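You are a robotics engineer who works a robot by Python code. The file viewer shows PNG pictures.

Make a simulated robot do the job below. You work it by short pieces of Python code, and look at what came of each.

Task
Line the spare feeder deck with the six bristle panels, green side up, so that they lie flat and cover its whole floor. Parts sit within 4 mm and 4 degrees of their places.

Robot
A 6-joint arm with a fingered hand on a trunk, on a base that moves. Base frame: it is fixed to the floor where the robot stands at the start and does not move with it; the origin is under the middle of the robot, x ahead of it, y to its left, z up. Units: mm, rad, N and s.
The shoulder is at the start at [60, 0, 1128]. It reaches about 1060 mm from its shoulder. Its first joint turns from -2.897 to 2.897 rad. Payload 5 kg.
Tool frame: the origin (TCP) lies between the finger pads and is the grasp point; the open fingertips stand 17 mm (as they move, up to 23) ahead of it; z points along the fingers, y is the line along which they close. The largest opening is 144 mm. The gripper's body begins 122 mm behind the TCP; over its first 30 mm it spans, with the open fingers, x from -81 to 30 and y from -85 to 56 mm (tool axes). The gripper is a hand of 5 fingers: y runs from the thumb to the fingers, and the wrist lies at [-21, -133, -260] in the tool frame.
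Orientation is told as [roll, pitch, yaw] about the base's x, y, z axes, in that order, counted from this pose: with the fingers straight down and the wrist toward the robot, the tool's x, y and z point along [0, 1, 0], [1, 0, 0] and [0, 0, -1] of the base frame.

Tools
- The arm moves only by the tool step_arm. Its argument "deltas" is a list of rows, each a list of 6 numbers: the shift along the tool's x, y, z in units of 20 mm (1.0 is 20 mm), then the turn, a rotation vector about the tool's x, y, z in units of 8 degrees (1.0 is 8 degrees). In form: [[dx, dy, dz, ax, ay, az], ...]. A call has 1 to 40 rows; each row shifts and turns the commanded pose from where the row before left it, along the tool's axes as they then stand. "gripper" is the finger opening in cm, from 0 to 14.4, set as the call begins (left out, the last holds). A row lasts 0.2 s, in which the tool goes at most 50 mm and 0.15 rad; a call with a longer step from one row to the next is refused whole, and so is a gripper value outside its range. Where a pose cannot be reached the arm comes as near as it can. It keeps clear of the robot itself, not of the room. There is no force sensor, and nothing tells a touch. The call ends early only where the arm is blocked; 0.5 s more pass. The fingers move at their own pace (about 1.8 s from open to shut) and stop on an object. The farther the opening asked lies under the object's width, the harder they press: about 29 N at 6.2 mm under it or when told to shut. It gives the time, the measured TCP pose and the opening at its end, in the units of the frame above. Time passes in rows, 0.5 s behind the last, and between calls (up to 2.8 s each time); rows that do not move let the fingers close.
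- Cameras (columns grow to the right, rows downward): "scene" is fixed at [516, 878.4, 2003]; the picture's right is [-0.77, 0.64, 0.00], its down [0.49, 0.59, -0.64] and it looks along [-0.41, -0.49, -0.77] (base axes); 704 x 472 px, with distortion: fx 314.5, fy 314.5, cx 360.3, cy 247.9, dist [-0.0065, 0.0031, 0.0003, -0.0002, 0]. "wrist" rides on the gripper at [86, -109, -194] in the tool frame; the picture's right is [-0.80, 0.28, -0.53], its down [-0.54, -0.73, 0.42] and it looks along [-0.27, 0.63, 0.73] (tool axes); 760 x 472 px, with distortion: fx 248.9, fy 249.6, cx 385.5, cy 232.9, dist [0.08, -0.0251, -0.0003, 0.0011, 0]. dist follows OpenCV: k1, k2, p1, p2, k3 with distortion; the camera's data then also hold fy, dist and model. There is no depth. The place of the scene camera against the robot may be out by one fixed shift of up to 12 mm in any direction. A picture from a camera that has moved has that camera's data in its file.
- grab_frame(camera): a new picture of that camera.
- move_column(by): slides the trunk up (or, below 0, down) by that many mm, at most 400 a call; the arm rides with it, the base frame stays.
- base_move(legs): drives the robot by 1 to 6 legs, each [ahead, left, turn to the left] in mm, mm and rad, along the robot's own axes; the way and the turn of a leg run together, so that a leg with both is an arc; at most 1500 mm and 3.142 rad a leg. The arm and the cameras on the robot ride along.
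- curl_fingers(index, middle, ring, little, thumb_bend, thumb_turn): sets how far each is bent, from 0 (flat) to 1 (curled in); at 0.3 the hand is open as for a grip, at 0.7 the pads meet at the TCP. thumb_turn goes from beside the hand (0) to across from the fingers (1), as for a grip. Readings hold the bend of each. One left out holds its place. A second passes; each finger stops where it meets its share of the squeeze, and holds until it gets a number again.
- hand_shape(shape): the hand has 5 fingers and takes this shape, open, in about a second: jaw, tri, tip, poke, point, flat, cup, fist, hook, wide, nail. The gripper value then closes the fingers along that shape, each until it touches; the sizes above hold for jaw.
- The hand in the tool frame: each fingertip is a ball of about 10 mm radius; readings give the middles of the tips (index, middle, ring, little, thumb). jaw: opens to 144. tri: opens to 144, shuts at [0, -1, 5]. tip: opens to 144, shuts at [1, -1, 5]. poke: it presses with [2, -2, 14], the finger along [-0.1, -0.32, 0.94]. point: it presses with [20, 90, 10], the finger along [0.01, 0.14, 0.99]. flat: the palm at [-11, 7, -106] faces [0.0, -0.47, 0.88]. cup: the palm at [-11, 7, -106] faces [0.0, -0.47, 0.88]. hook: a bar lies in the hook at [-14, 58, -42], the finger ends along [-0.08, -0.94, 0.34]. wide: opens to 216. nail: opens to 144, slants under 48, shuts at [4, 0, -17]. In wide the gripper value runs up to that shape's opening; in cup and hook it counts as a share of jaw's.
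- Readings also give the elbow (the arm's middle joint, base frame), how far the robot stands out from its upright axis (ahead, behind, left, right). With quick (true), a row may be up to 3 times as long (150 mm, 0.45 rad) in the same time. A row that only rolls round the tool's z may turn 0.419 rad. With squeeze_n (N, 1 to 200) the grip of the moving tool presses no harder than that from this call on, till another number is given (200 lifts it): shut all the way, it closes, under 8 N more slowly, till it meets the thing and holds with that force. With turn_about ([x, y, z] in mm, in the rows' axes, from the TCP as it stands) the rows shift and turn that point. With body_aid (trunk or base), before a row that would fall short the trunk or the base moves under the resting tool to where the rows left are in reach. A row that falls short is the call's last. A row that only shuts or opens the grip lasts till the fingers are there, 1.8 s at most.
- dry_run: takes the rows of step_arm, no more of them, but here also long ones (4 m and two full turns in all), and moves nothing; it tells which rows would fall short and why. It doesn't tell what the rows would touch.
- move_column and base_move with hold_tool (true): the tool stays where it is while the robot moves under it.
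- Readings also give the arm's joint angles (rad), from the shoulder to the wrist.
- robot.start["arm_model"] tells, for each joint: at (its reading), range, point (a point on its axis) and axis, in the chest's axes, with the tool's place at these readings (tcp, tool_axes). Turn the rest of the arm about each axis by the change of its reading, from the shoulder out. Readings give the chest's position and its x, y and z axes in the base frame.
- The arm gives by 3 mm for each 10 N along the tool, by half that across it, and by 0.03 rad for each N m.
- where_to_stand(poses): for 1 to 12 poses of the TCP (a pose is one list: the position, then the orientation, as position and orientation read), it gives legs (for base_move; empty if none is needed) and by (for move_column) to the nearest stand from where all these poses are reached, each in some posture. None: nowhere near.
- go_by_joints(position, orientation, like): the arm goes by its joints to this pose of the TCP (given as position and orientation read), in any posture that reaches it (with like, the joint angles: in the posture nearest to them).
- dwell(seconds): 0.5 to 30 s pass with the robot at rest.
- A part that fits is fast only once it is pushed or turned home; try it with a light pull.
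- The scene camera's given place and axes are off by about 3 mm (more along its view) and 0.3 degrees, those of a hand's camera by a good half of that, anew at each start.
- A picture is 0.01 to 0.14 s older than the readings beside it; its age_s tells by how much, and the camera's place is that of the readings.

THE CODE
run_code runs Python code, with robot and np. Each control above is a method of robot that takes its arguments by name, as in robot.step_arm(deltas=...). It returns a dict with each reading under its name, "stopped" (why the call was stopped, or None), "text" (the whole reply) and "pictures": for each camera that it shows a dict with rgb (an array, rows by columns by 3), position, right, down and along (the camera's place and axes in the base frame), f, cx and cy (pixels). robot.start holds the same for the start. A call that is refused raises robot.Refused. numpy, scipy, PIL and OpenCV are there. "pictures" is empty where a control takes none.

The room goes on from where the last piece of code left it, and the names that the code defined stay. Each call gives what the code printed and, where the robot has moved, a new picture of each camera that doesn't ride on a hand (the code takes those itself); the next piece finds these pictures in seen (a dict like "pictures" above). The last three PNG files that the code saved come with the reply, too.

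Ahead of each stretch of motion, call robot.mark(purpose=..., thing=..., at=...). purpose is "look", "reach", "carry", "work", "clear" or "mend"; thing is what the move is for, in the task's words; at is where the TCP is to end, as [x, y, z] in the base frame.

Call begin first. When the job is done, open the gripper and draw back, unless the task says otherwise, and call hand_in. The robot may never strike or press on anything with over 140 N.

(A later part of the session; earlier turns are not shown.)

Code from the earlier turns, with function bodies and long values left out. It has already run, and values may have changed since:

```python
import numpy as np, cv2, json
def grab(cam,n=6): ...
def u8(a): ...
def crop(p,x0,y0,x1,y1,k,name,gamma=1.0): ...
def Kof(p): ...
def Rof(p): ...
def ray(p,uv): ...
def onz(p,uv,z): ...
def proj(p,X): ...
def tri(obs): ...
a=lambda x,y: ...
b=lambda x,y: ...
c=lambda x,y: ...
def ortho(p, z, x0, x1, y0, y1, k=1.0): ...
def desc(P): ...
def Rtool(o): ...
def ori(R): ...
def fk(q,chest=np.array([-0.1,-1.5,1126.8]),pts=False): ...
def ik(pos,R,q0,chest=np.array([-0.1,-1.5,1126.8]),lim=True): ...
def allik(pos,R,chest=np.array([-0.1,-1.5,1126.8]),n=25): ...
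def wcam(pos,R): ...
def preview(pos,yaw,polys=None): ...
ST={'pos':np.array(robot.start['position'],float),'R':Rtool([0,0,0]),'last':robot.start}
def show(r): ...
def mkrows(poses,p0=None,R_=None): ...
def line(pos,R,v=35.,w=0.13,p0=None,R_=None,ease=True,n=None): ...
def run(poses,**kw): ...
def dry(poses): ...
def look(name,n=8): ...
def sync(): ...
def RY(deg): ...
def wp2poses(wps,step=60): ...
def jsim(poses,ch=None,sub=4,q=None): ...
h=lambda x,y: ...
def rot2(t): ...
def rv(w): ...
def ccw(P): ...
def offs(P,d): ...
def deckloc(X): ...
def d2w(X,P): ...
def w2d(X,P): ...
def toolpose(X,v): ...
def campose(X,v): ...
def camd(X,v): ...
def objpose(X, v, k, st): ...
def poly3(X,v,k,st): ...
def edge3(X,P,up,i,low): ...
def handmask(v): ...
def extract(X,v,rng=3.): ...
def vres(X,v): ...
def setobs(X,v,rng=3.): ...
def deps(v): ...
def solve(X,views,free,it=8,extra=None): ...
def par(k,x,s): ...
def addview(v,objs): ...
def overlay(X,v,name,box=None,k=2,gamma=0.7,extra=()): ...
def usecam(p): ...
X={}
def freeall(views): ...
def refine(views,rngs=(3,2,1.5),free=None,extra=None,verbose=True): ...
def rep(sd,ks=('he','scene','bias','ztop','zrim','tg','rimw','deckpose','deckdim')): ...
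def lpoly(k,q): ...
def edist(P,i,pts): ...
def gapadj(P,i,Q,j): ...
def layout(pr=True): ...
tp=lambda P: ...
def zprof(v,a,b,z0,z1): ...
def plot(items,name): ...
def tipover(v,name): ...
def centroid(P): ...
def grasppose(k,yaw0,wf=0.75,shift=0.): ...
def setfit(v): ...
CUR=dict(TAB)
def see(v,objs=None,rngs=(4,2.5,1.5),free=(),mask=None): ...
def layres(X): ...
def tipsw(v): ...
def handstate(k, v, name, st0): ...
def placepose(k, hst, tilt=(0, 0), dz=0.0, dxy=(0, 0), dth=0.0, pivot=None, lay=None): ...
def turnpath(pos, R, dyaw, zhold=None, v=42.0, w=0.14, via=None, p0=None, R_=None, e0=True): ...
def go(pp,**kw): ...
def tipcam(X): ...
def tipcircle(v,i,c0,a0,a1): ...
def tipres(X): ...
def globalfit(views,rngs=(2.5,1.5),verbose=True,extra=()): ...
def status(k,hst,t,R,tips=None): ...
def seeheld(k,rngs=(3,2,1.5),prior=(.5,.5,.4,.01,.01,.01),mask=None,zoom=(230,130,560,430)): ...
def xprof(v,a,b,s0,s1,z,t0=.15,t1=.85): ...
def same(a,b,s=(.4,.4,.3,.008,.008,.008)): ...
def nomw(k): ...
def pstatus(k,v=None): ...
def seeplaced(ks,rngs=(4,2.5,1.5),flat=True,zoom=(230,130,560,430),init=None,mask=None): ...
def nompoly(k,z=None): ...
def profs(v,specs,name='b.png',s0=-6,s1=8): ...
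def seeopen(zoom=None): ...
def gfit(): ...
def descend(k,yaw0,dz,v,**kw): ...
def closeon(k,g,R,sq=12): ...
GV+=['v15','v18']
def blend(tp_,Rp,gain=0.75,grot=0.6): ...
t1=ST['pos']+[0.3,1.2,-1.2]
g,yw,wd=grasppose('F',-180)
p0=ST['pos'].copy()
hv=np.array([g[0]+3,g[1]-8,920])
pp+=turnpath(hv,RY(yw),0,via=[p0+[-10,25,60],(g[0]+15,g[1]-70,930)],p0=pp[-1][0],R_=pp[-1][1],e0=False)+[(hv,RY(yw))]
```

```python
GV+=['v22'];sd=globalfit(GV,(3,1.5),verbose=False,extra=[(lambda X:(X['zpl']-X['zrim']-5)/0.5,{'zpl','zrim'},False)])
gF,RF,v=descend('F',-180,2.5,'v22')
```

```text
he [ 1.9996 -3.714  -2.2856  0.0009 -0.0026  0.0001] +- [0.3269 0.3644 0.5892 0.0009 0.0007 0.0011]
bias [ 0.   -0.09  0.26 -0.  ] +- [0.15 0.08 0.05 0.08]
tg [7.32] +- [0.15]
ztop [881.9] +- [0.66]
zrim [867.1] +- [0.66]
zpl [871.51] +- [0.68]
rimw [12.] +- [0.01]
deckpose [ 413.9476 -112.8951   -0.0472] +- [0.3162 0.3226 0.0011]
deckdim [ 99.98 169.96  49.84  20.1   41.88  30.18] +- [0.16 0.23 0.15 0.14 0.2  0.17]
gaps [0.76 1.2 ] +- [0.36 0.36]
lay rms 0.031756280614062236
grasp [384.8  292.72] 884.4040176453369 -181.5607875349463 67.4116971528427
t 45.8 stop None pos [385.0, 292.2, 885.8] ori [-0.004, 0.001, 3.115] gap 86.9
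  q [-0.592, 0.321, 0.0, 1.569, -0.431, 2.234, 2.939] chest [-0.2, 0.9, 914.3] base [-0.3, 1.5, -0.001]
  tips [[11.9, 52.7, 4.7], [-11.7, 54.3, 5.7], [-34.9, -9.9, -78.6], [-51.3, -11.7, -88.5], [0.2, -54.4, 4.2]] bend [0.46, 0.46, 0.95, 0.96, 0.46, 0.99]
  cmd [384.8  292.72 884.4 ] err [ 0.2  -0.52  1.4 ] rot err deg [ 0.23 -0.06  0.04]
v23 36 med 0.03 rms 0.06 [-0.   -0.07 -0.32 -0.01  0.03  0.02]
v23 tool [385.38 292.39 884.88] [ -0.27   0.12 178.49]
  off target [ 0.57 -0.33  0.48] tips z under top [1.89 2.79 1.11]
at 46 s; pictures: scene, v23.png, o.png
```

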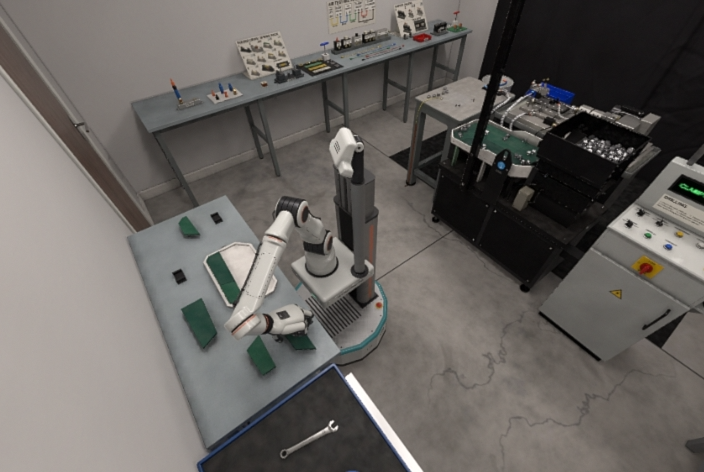

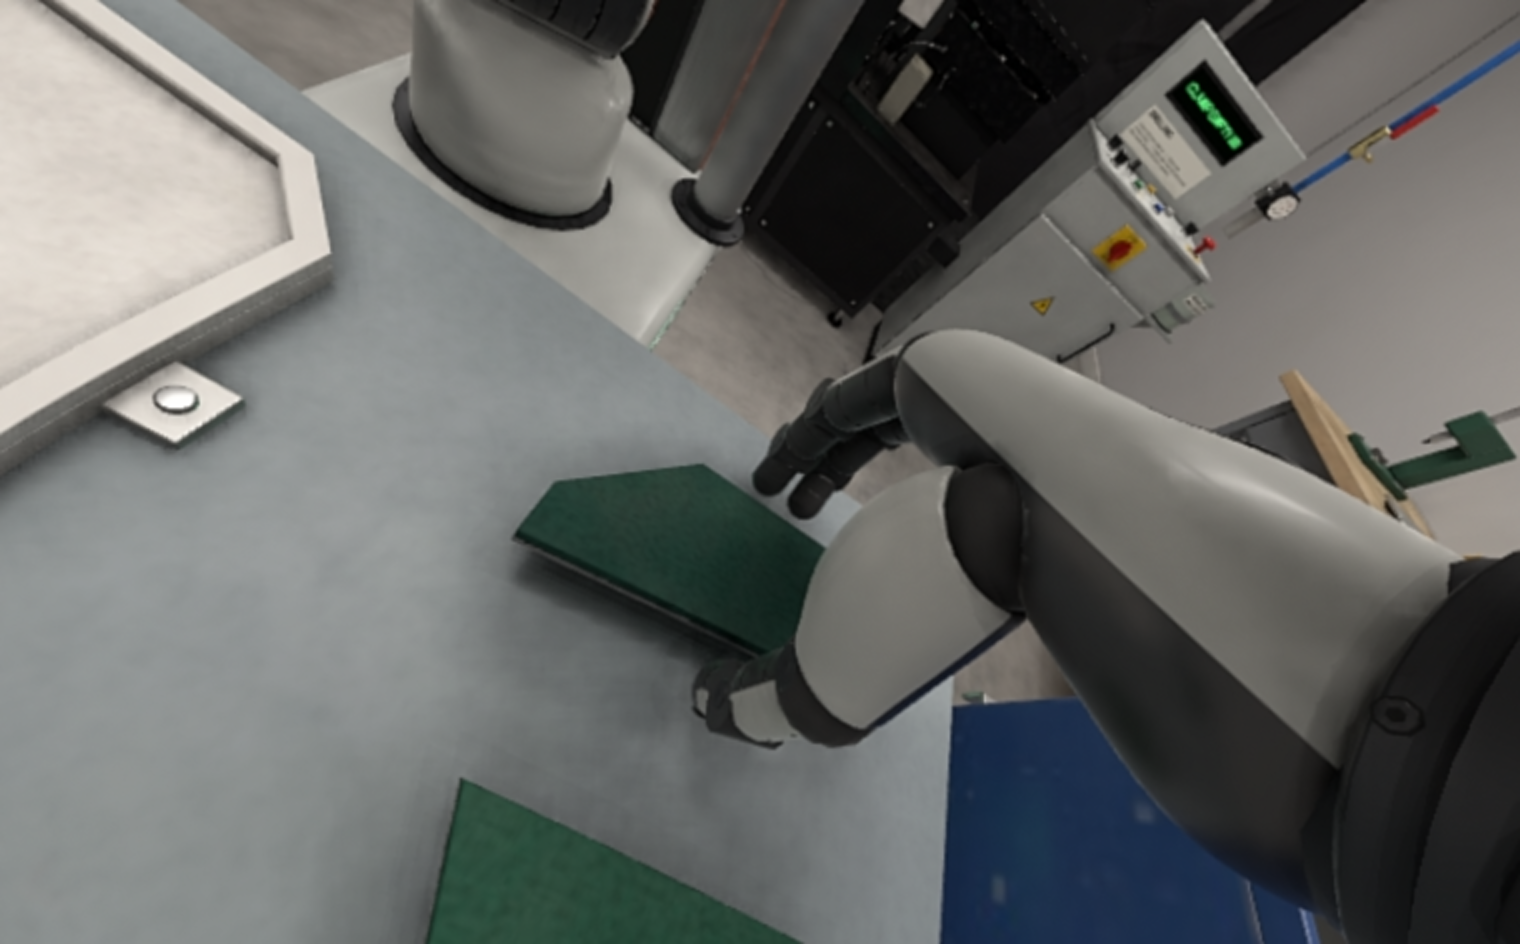

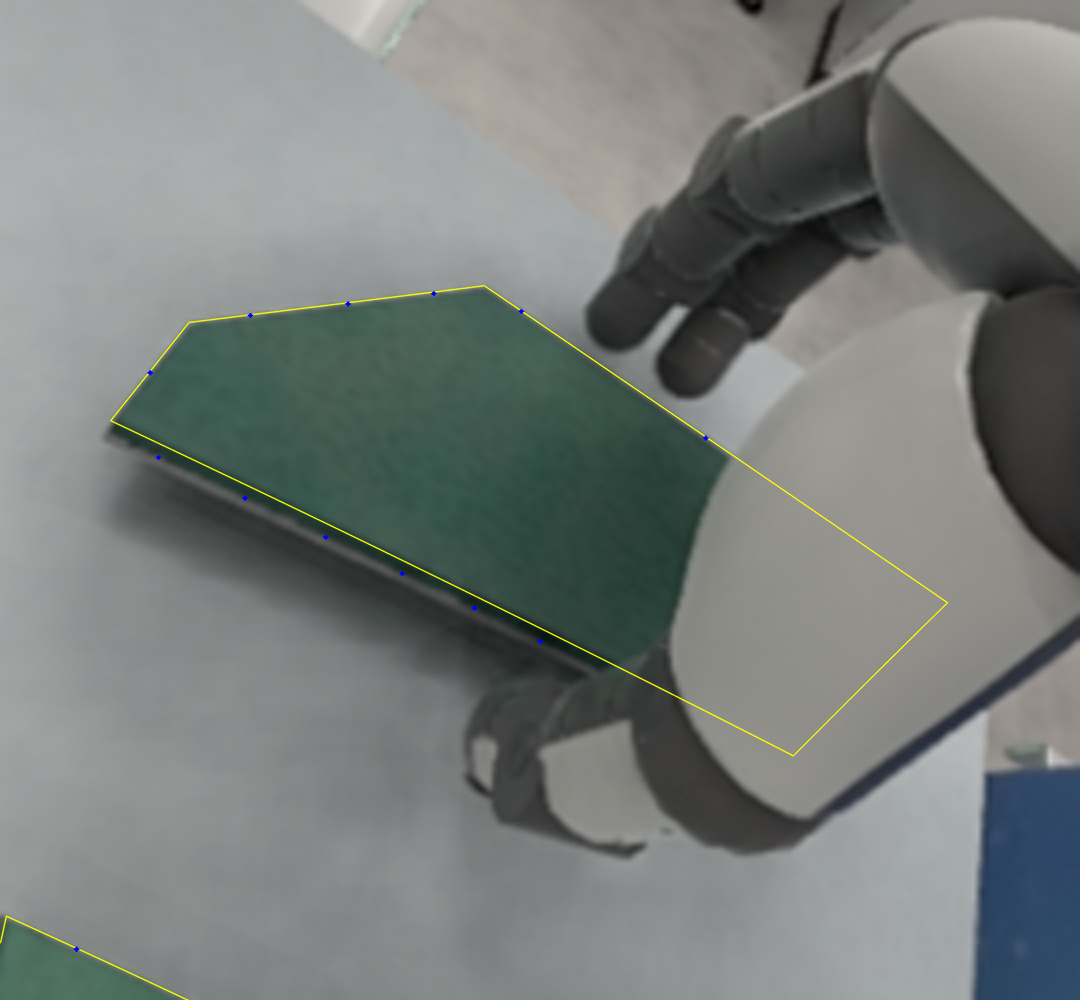

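```python
GV+=['v23']
v=closeon('F',gF-[0,0,0.8],RF)
PF=dict(tilt=(0,4.8),pivot=(-32,-70),dxy=(0.5,0.4))
tp_,Rp=placepose('F',CUR['F'],dz=2.5,**PF)
robot.mark(purpose='carry',thing='bristle panel F',at=[float(x) for x in tp_])
p0=ST['pos'].copy()
r=run([(p0+[0,0,d],ST['R']) for d in(5,16)]+[(p0+[0,-8,30],ST['R'])])
v=seeheld('F',prior=(1,1,.5,.01,.02,.03),zoom=(230,160,500,410))
```

```text
t 47.5 stop None pos [384.4, 291.4, 884.2] ori [-0.006, 0.001, 3.115] gap 61.8
  q [-0.592, 0.323, 0.0, 1.571, -0.428, 2.229, 2.941] chest [-0.2, 0.9, 914.2] base [-0.3, 1.5, -0.001]
  tips [[12.0, 39.6, 6.0], [-12.0, 40.0, 5.2], [-35.4, -10.2, -84.2], [-51.7, -11.4, -92.5], [-0.2, -44.1, 3.8]] bend [0.53, 0.53, 0.98, 0.99, 0.52, 1.0]
  cmd [384.8  292.72 883.6 ] err [-0.4  -1.32  0.6 ] rot err deg [ 0.08  0.06 -0.01]
v24 34 med 0.03 rms 0.06 [ 0.76 -1.39 -1.12  0.04  0.01  0.06]
v24 h_F11 [19.59 -8.28  1.63] [-0.06  0.   -0.39] moved [[1.9, 0.3, -0.0], [1.6, -0.1, 0.0], [2.7, -0.2, 0.1], [3.1, 0.2, 0.0], [3.1, 0.3, 0.0]]
t 48.6 stop None pos [384.9, 285.1, 913.5] ori [-0.005, 0.003, 3.117] gap 61.2
  q [-0.579, 0.295, 0.0, 1.534, -0.497, 2.337, 2.88] chest [-0.2, 0.8, 914.2] base [-0.3, 1.5, -0.001]
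  tips [[12.0, 39.6, 6.0], [-12.0, 40.0, 5.2], [-36.7, -6.7, -92.6], [-52.5, -8.4, -100.2], [-0.1, -45.0, 3.3]] bend [0.53, 0.54, 1.0, 1.0, 0.52, 1.0]
  cmd [385.24 284.51 913.65] err [-0.34  0.59 -0.15] rot err deg [-0.03 -0.02  0.09]
v25 34 med 0.04 rms 0.06 [ 1.4  -0.5  -0.45  0.02 -0.01 -0.08]
v25 h_F12 [19.61 -8.73  1.65] [-0.01 -0.32 -0.65]
  tool [385.8  285.46 913.79] [ -0.42   0.18 178.54]
  bottom corners (deck xy | off nominal | over floor)
[[-16.51 465.55  19.87 465.91  41.15]
 [-80.01 508.32  19.21 464.94  41.44]
 [-77.54 345.2   21.7  464.97  40.28]
 [-27.35 296.53  22.45 465.73  39.95]
 [ -2.44 296.91  22.45 466.11  39.96]]
  tips deck xy, bottom over floor [[-86.2, 383.8, 38.6], [-87.1, 407.7, 39.5], [-1.9, 397.7, 40.1]]
at 49 s; pictures: scene, v24.png, v25.png, o.png
```

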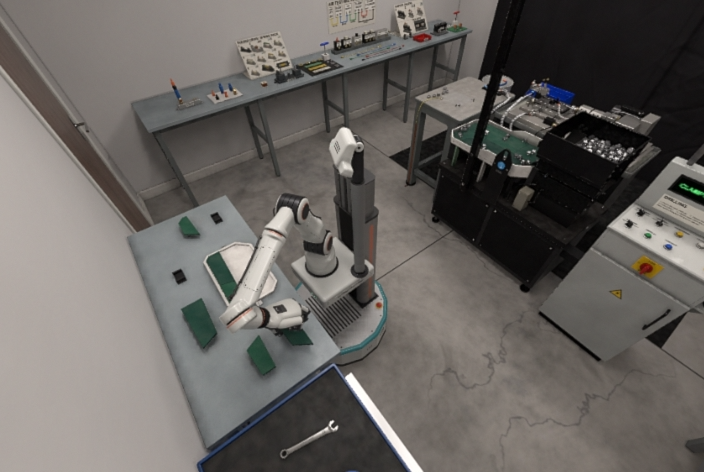

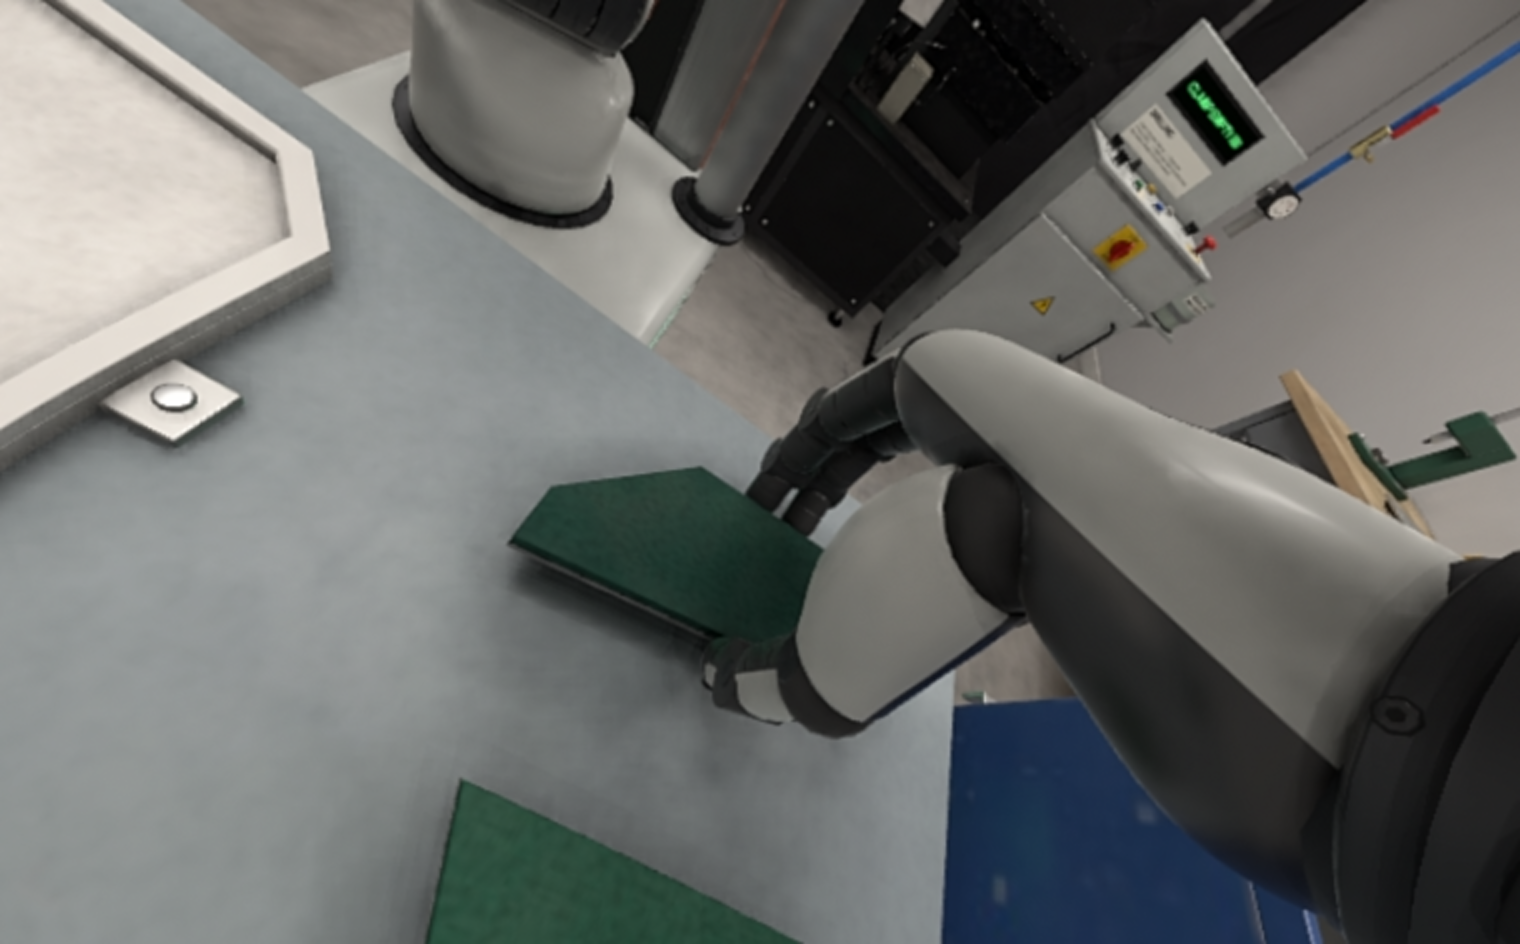

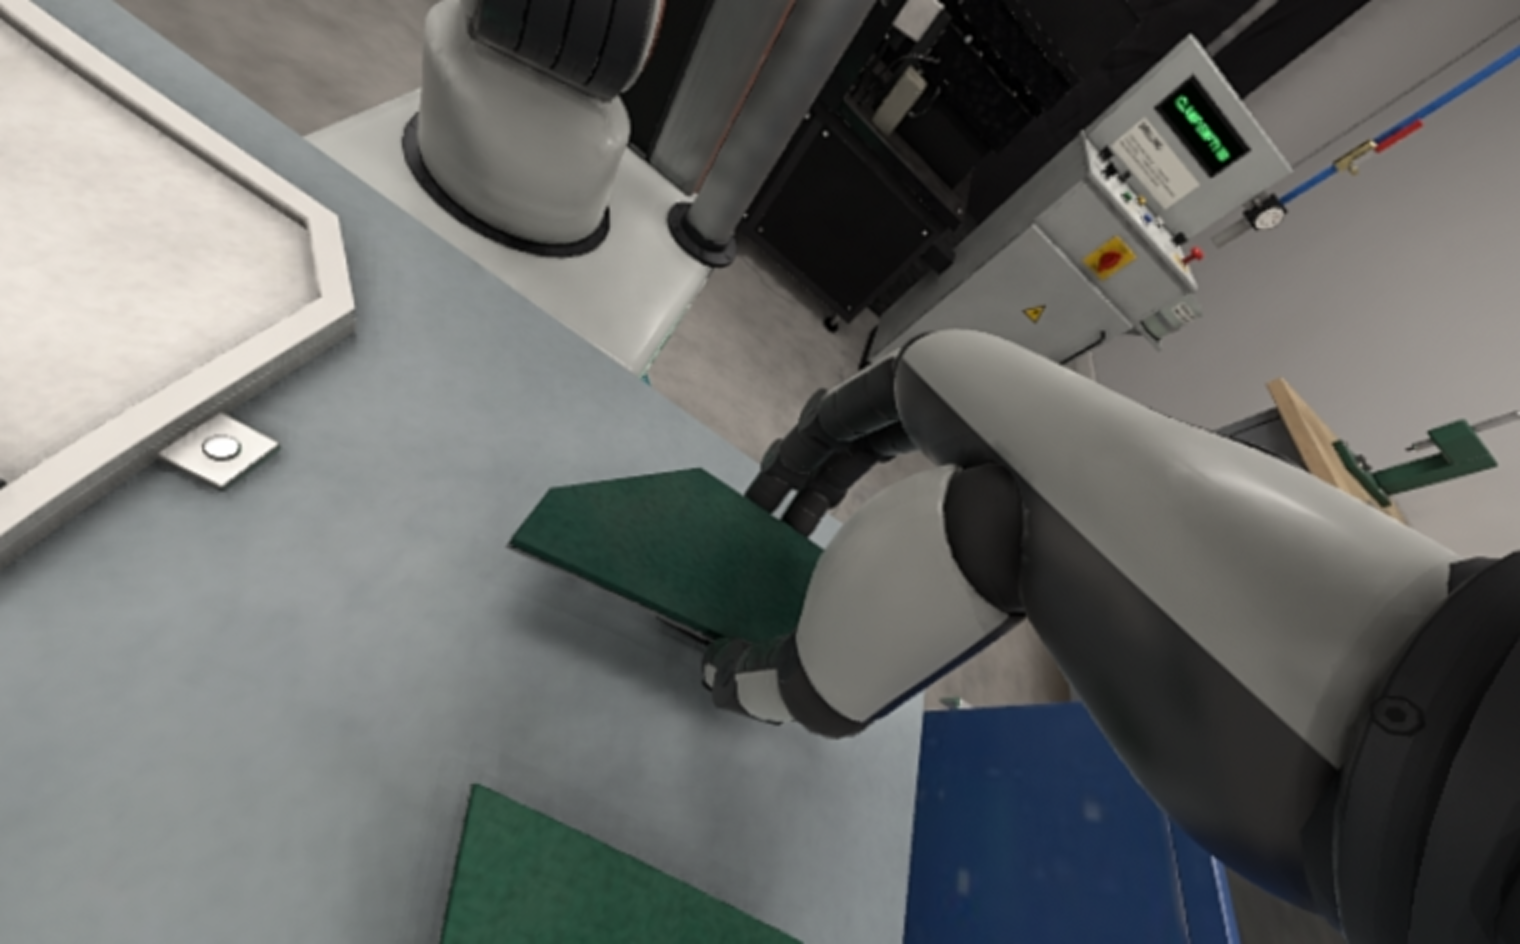

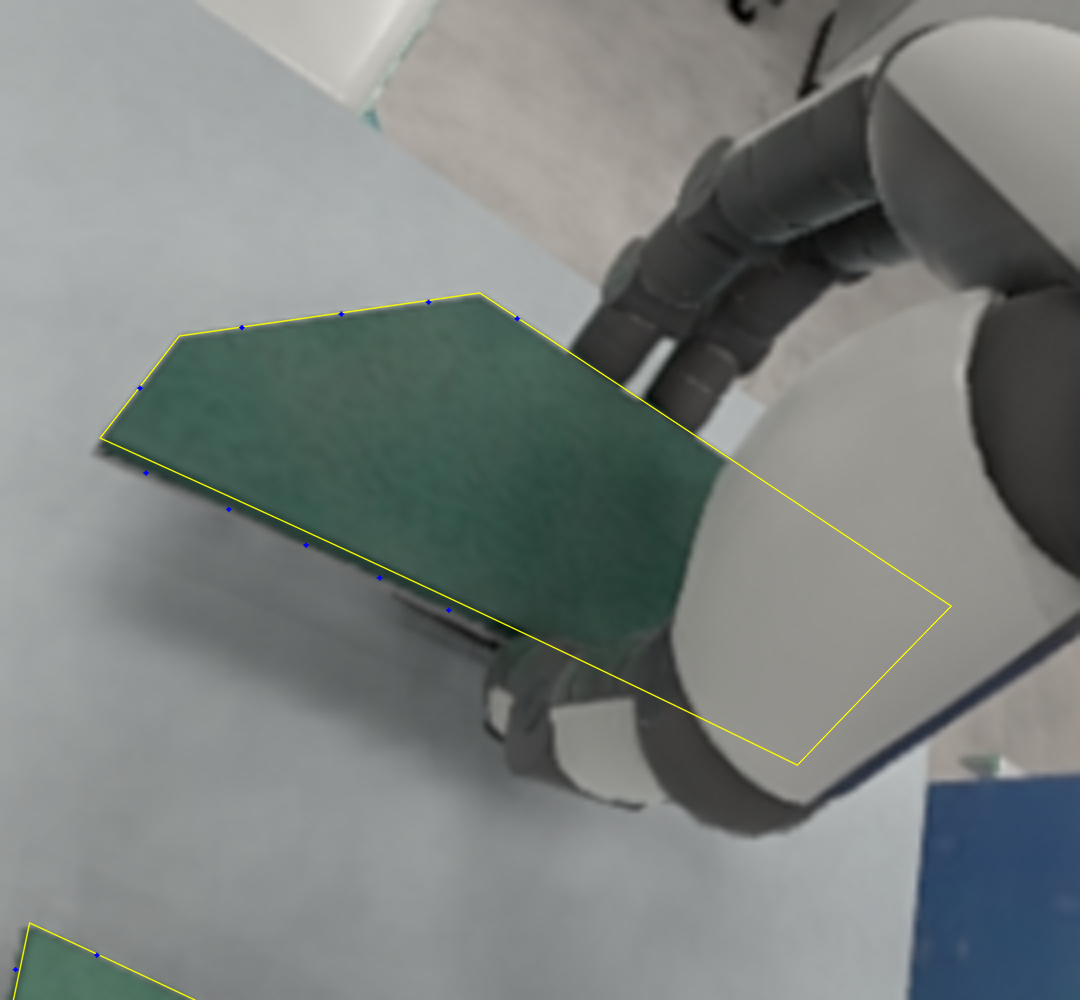

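```python
PF=dict(tilt=(0,5.0),pivot=(-32,-70),dxy=(0.4,0.6))
tp_,Rp=placepose('F',CUR['F'],dz=13,**PF)
pp=turnpath(tp_,Rp,0,via=[(380,180,930),(tp_[0]+5,tp_[1]+50,920)],v=45)+[(tp_,Rp)]
r=go(pp)
v=seeheld('F',rngs=(4,2.5,1.5),zoom=(180,130,560,430))
```

```text
t 51.9 stop None pos [346.5, -179.3, 886.3] ori [0.0, -0.09, 3.102] gap 60.8
  q [0.354, 0.115, 0.0, 1.864, -1.112, 2.377, 1.944] chest [0.3, 0.4, 914.4] base [-0.3, 1.5, -0.001]
  tips [[12.0, 39.6, 6.0], [-12.5, 38.9, 6.0], [-36.7, -6.7, -92.6], [-52.5, -8.4, -100.2], [-0.1, -45.0, 3.3]] bend [0.53, 0.54, 1.0, 1.0, 0.52, 1.0]
  cmd [ 344.71 -177.86  889.21] err [ 1.79 -1.44 -2.91] rot err deg [-0.03  0.31  0.07]
v26 39 med 0.06 rms 0.11 [-0.6  -0.4  -0.12  0.08  0.09 -0.07]
v26 h_F13 [19.67 -8.93  1.69] [ 0.04 -0.46 -0.37]
  tool [ 346.02 -177.33  886.83] [ -0.13  -5.17 177.71]
  bottom corners (deck xy | off nominal | over floor)
[[ -34.15    0.73    2.23    1.1    11.07]
 [ -96.52   44.73    2.69    1.36   17.  ]
 [ -97.28 -118.41    1.96    1.36   16.43]
 [ -48.28 -168.05    1.53    1.16   11.71]
 [ -23.47 -168.15    1.42    1.05    9.42]]
  tips deck xy, bottom over floor [[-104.7, -79.8, 15.4], [-104.2, -55.3, 15.4], [-20.3, -67.1, 9.0]]
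at 52 s; pictures: scene, v26.png, o.png
```

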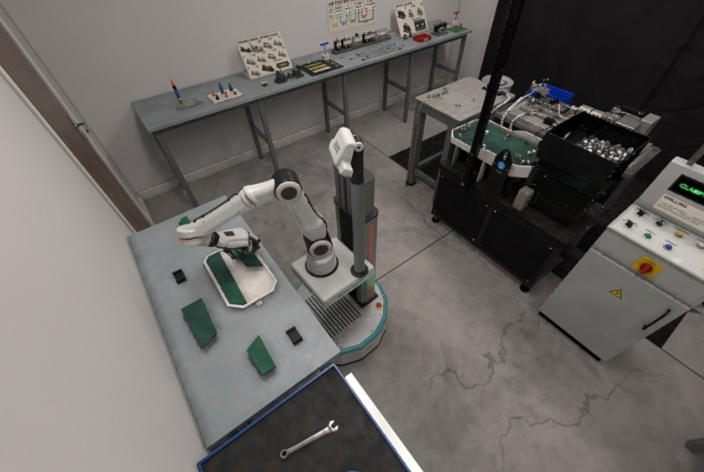

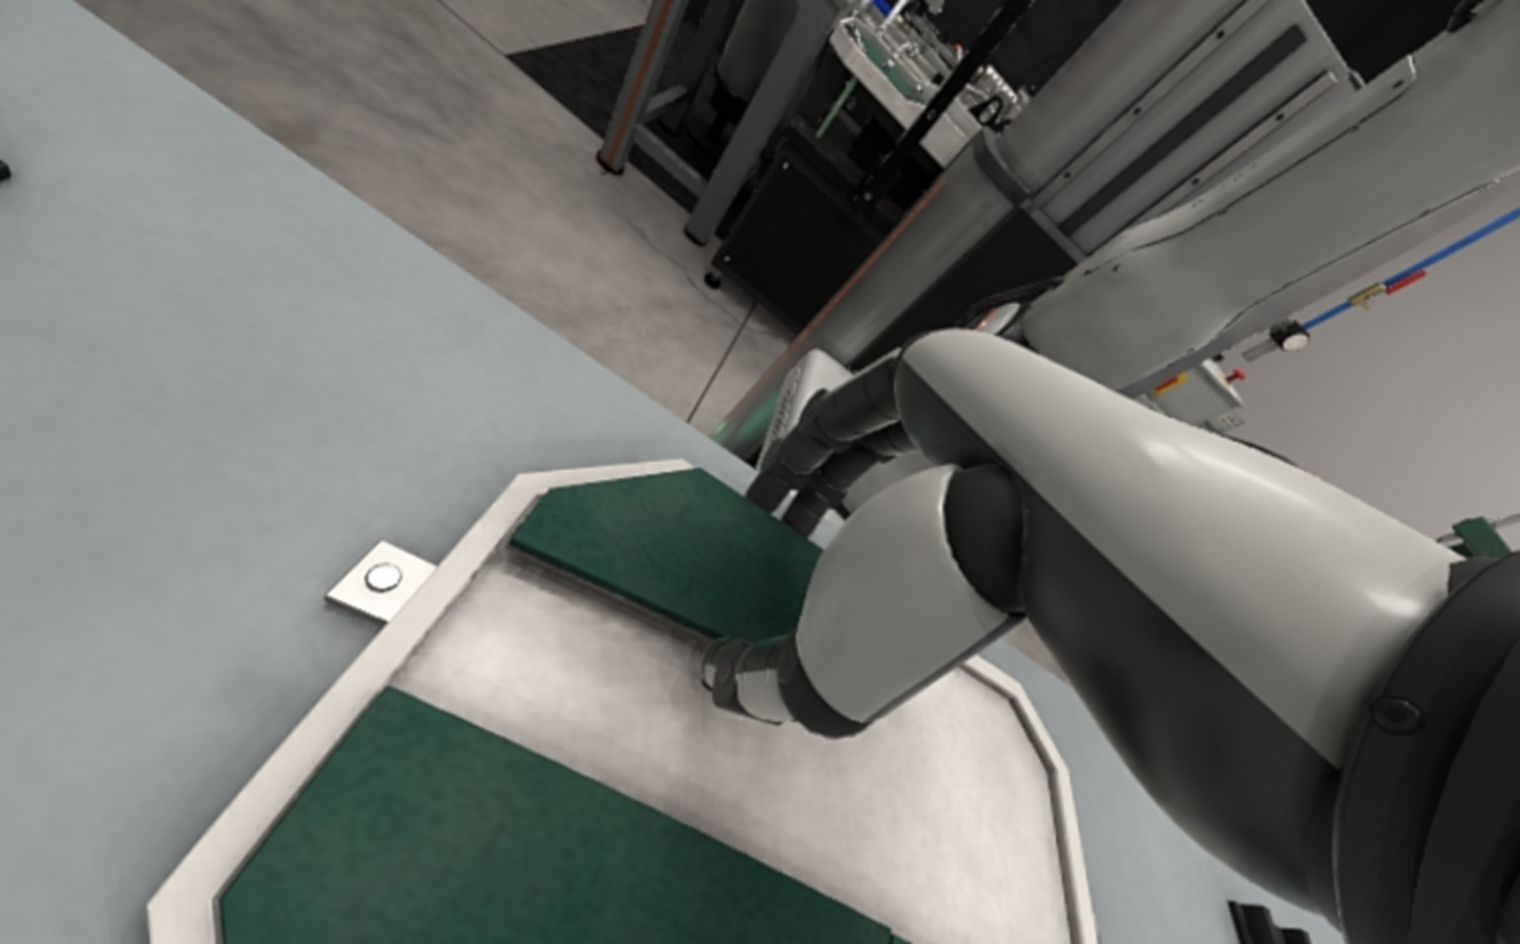

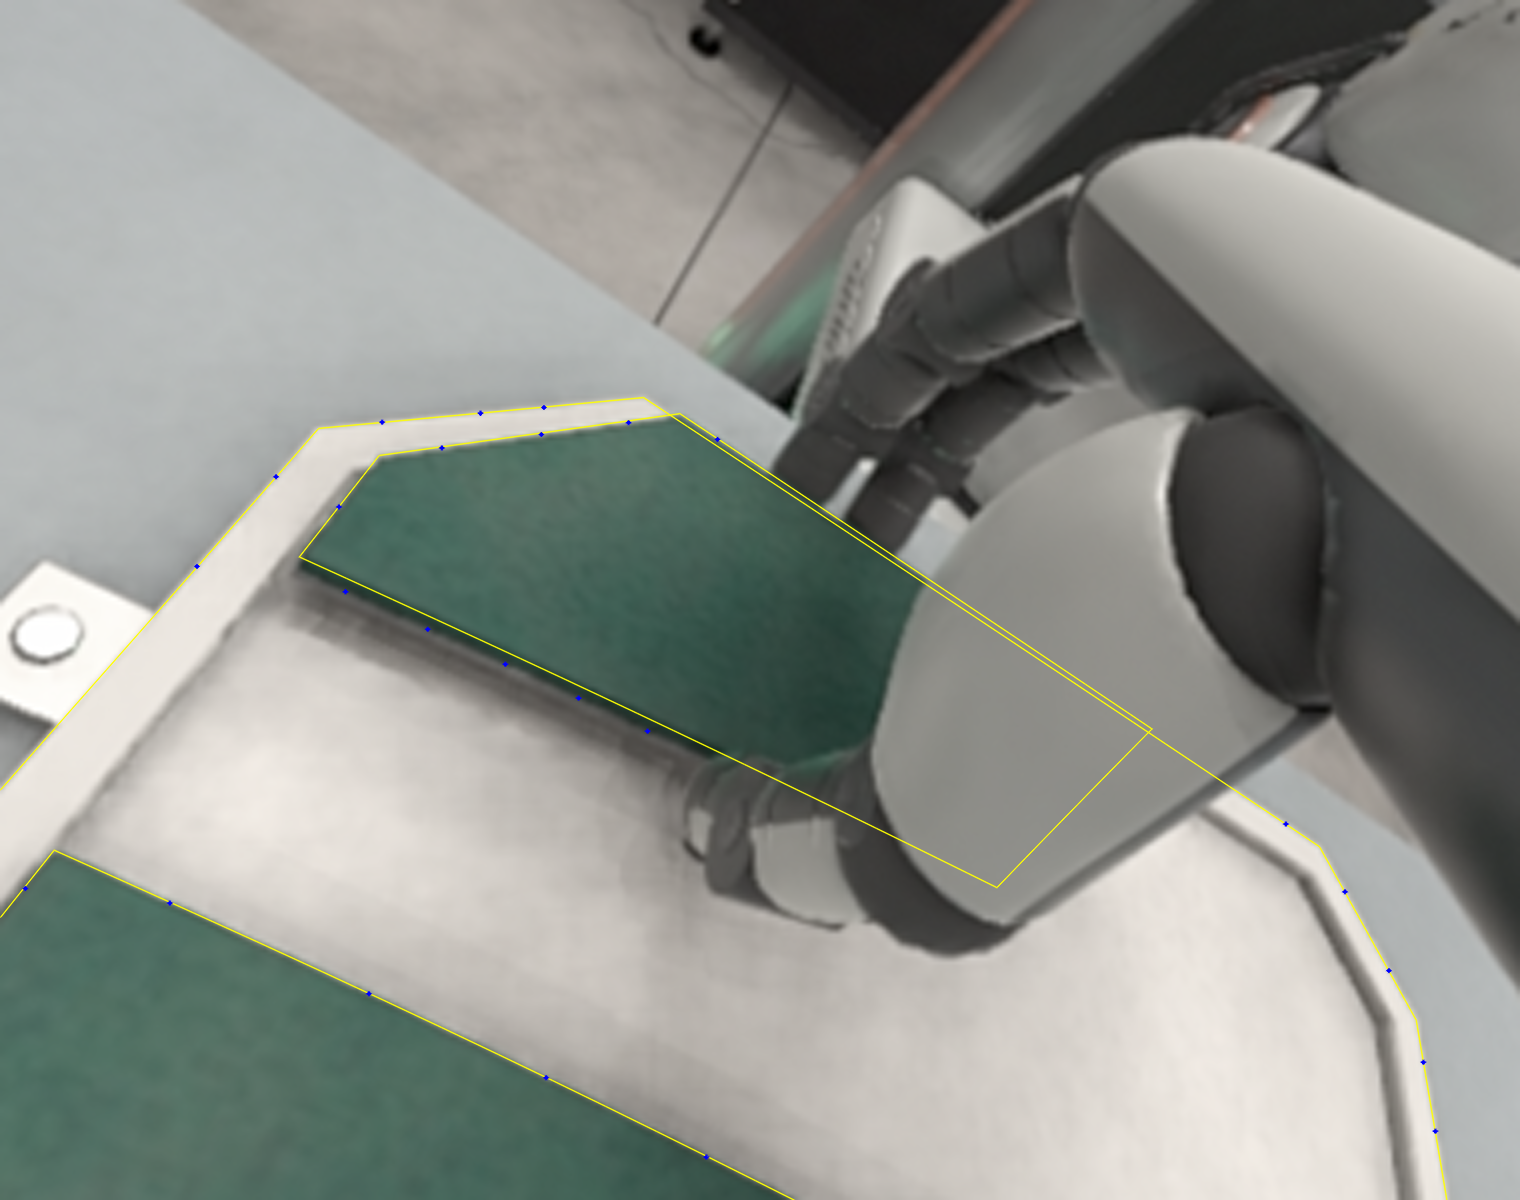

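```python
PF=dict(tilt=(0,5.0),pivot=(-32,-70),dxy=(0.3,0.3))
tp_,Rp=placepose('F',CUR['F'],dz=5.0,**PF);status('F',CUR['F'],tp_,Rp)
t1,R1=blend(tp_,Rp,0.7,0.7);print(t1-ST['pos'])
r=run([(t1+[0,0,2.5],R1),(t1,R1),(t1,R1)])
v=seeheld('F',prior=(.15,.15,.15,.003,.003,.004),zoom=(180,130,560,430))
```

```text
bottom corners (deck xy | off nominal | over floor)
[[ -36.06   -0.07    0.32    0.3     5.38]
 [ -98.66   43.68    0.56    0.3    10.86]
 [ -98.69 -119.47    0.56    0.3    10.86]
 [ -49.44 -168.91    0.37    0.3     6.55]
 [ -24.62 -168.91    0.27    0.3     4.38]]
  tips deck xy, bottom over floor [[-106.3, -80.9, 9.6], [-105.9, -56.4, 9.6], [-21.9, -67.8, 3.6]]
[-1.21 -0.56 -5.59]
t 52.5 stop None pos [344.9, -178.7, 881.7] ori [0.001, -0.09, 3.102] gap 60.8
  q [0.358, 0.117, 0.0, 1.876, -1.096, 2.353, 1.963] chest [0.2, 0.4, 914.5] base [-0.3, 1.5, -0.001]
  tips [[12.0, 39.6, 6.0], [-12.5, 38.9, 6.0], [-36.7, -6.7, -92.6], [-52.5, -8.4, -100.2], [0.2, -44.2, 4.3]] bend [0.53, 0.54, 1.0, 1.0, 0.53, 1.0]
  cmd [ 344.81 -177.89  881.24] err [ 0.09 -0.81  0.46] rot err deg [-0.04  0.18 -0.14]
v27 39 med 0.04 rms 0.09 [-1.02 -1.03 -0.33 -0.    0.05 -0.05]
v27 h_F14 [19.65 -8.92  1.7 ] [ 0.07 -0.47 -0.31]
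  tool [ 344.45 -178.76  881.88] [ -0.07  -5.19 177.75]
  bottom corners (deck xy | off nominal | over floor)
[[ -35.61   -0.78    0.77   -0.41    6.05]
 [ -97.97   43.26    1.25   -0.12   11.93]
 [ -98.79 -119.89    0.45   -0.12   11.53]
 [ -49.81 -169.55   -0.     -0.35    6.86]
 [ -25.   -169.67   -0.11   -0.46    4.57]]
  tips deck xy, bottom over floor [[-106.2, -81.4, 10.5], [-105.7, -56.9, 10.4], [-22.7, -68.9, 3.1]]
at 53 s; pictures: scene, v27.png, o.png
```

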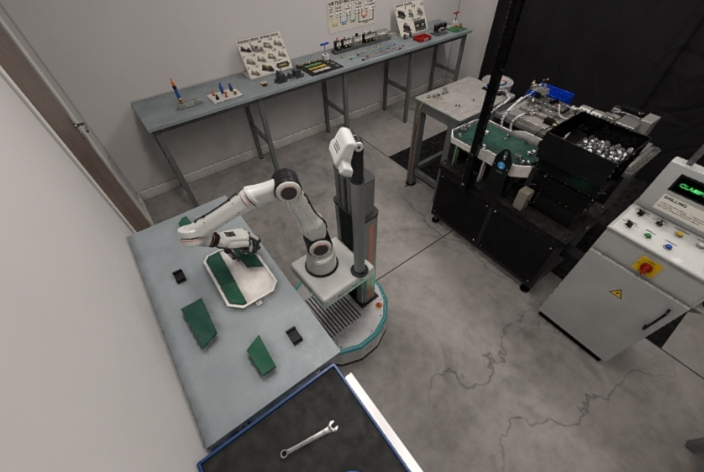

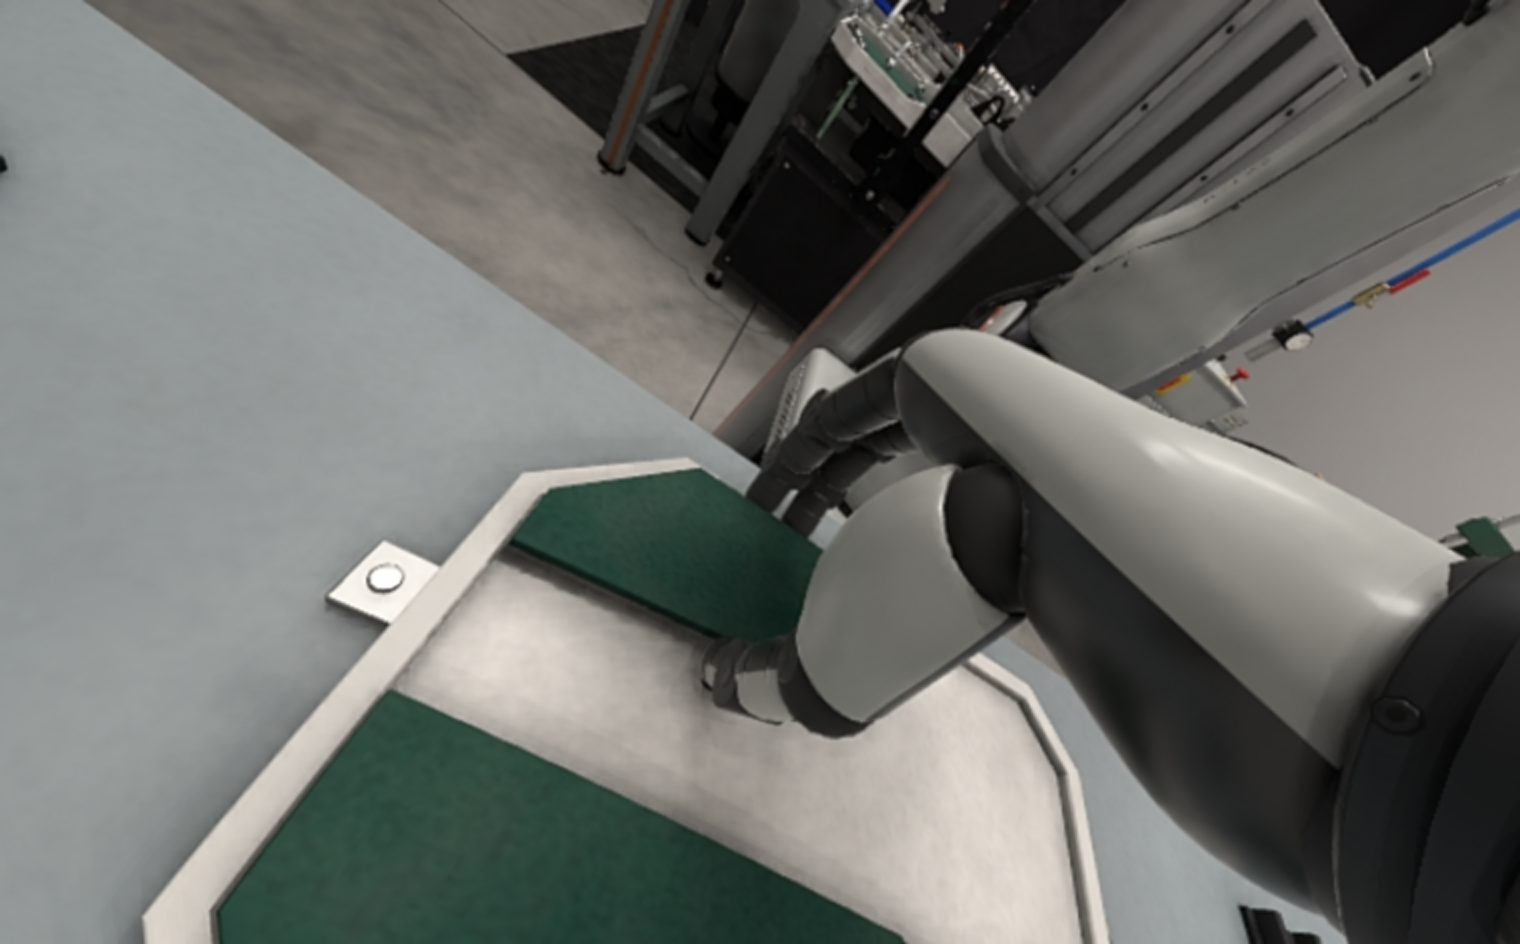

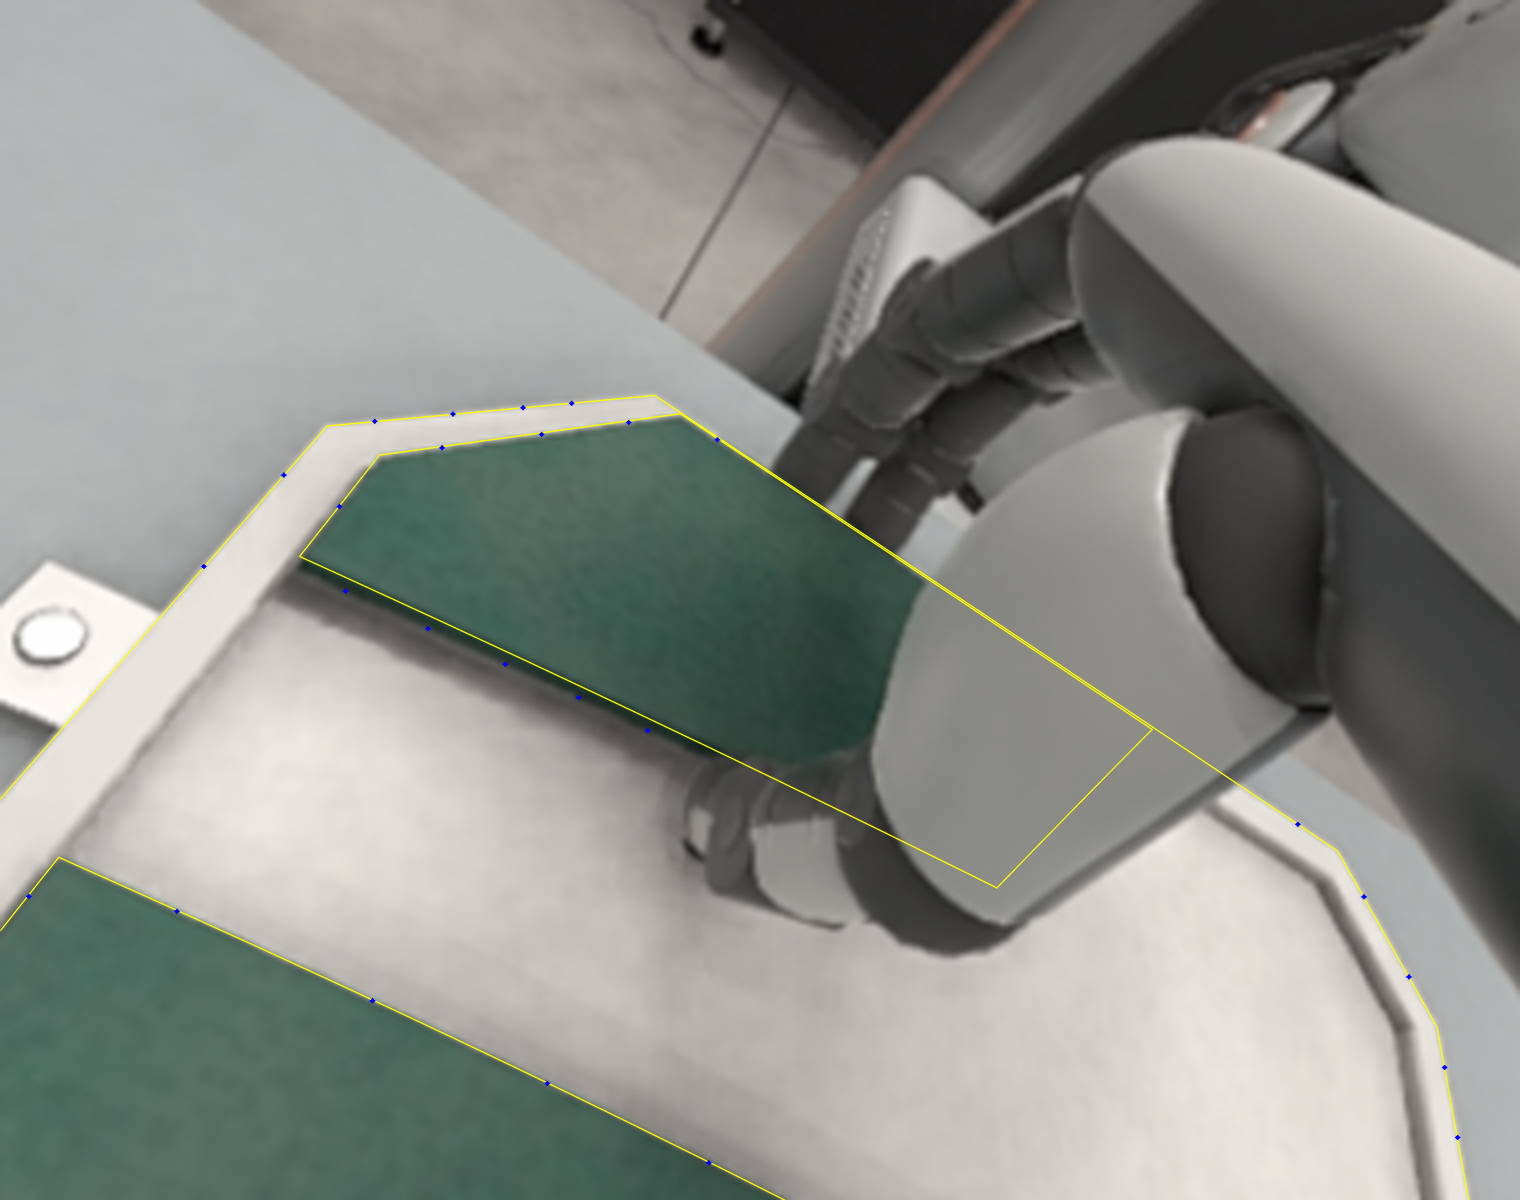

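```python
robot.mark(purpose='clear',thing='bristle panel F',at=[float(x) for x in ST['pos']])
r=run([(ST['pos']+[0,0.3,0],ST['R'])],gripper=7.5)
v=seeplaced('F',zoom=(180,130,560,430))
```

```text
t 54.0 stop None pos [343.7, -178.3, 881.3] ori [0.0, -0.09, 3.102] gap 75.1
  q [0.356, 0.115, 0.0, 1.876, -1.098, 2.354, 1.962] chest [0.2, 0.4, 914.5] base [-0.3, 1.5, -0.001]
  tips [[12.3, 48.2, 6.1], [-11.9, 47.9, 5.5], [-35.2, -9.9, -79.9], [-51.9, -11.0, -89.8], [-0.1, -50.0, 3.9]] bend [0.49, 0.49, 0.96, 0.97, 0.49, 1.0]
  cmd [ 344.45 -178.46  881.88] err [-0.75  0.16 -0.58] rot err deg [-0.07 -0.03 -0.01]
v28 43 med 0.05 rms 0.12 [-1.52 -0.26  1.37  0.03  0.1  -0.02]
v28 tool [ 344.25 -177.91  882.41] [ -0.06  -5.14 177.73]
  F centre off [-0.31  0.65] turn -0.22 corner offs [[-0.0, 0.5], [0.1, 0.8], [-0.5, 0.8], [-0.7, 0.6], [-0.7, 0.5]] z [4.4 4.4 4.4 4.4 4.4]
  tips deck xy, bottom over floor [[-115.0, -80.9, 11.6], [-114.8, -56.7, 12.2], [-17.1, -67.7, 3.5]]
at 54 s; pictures: scene, v28.png, o.png
```

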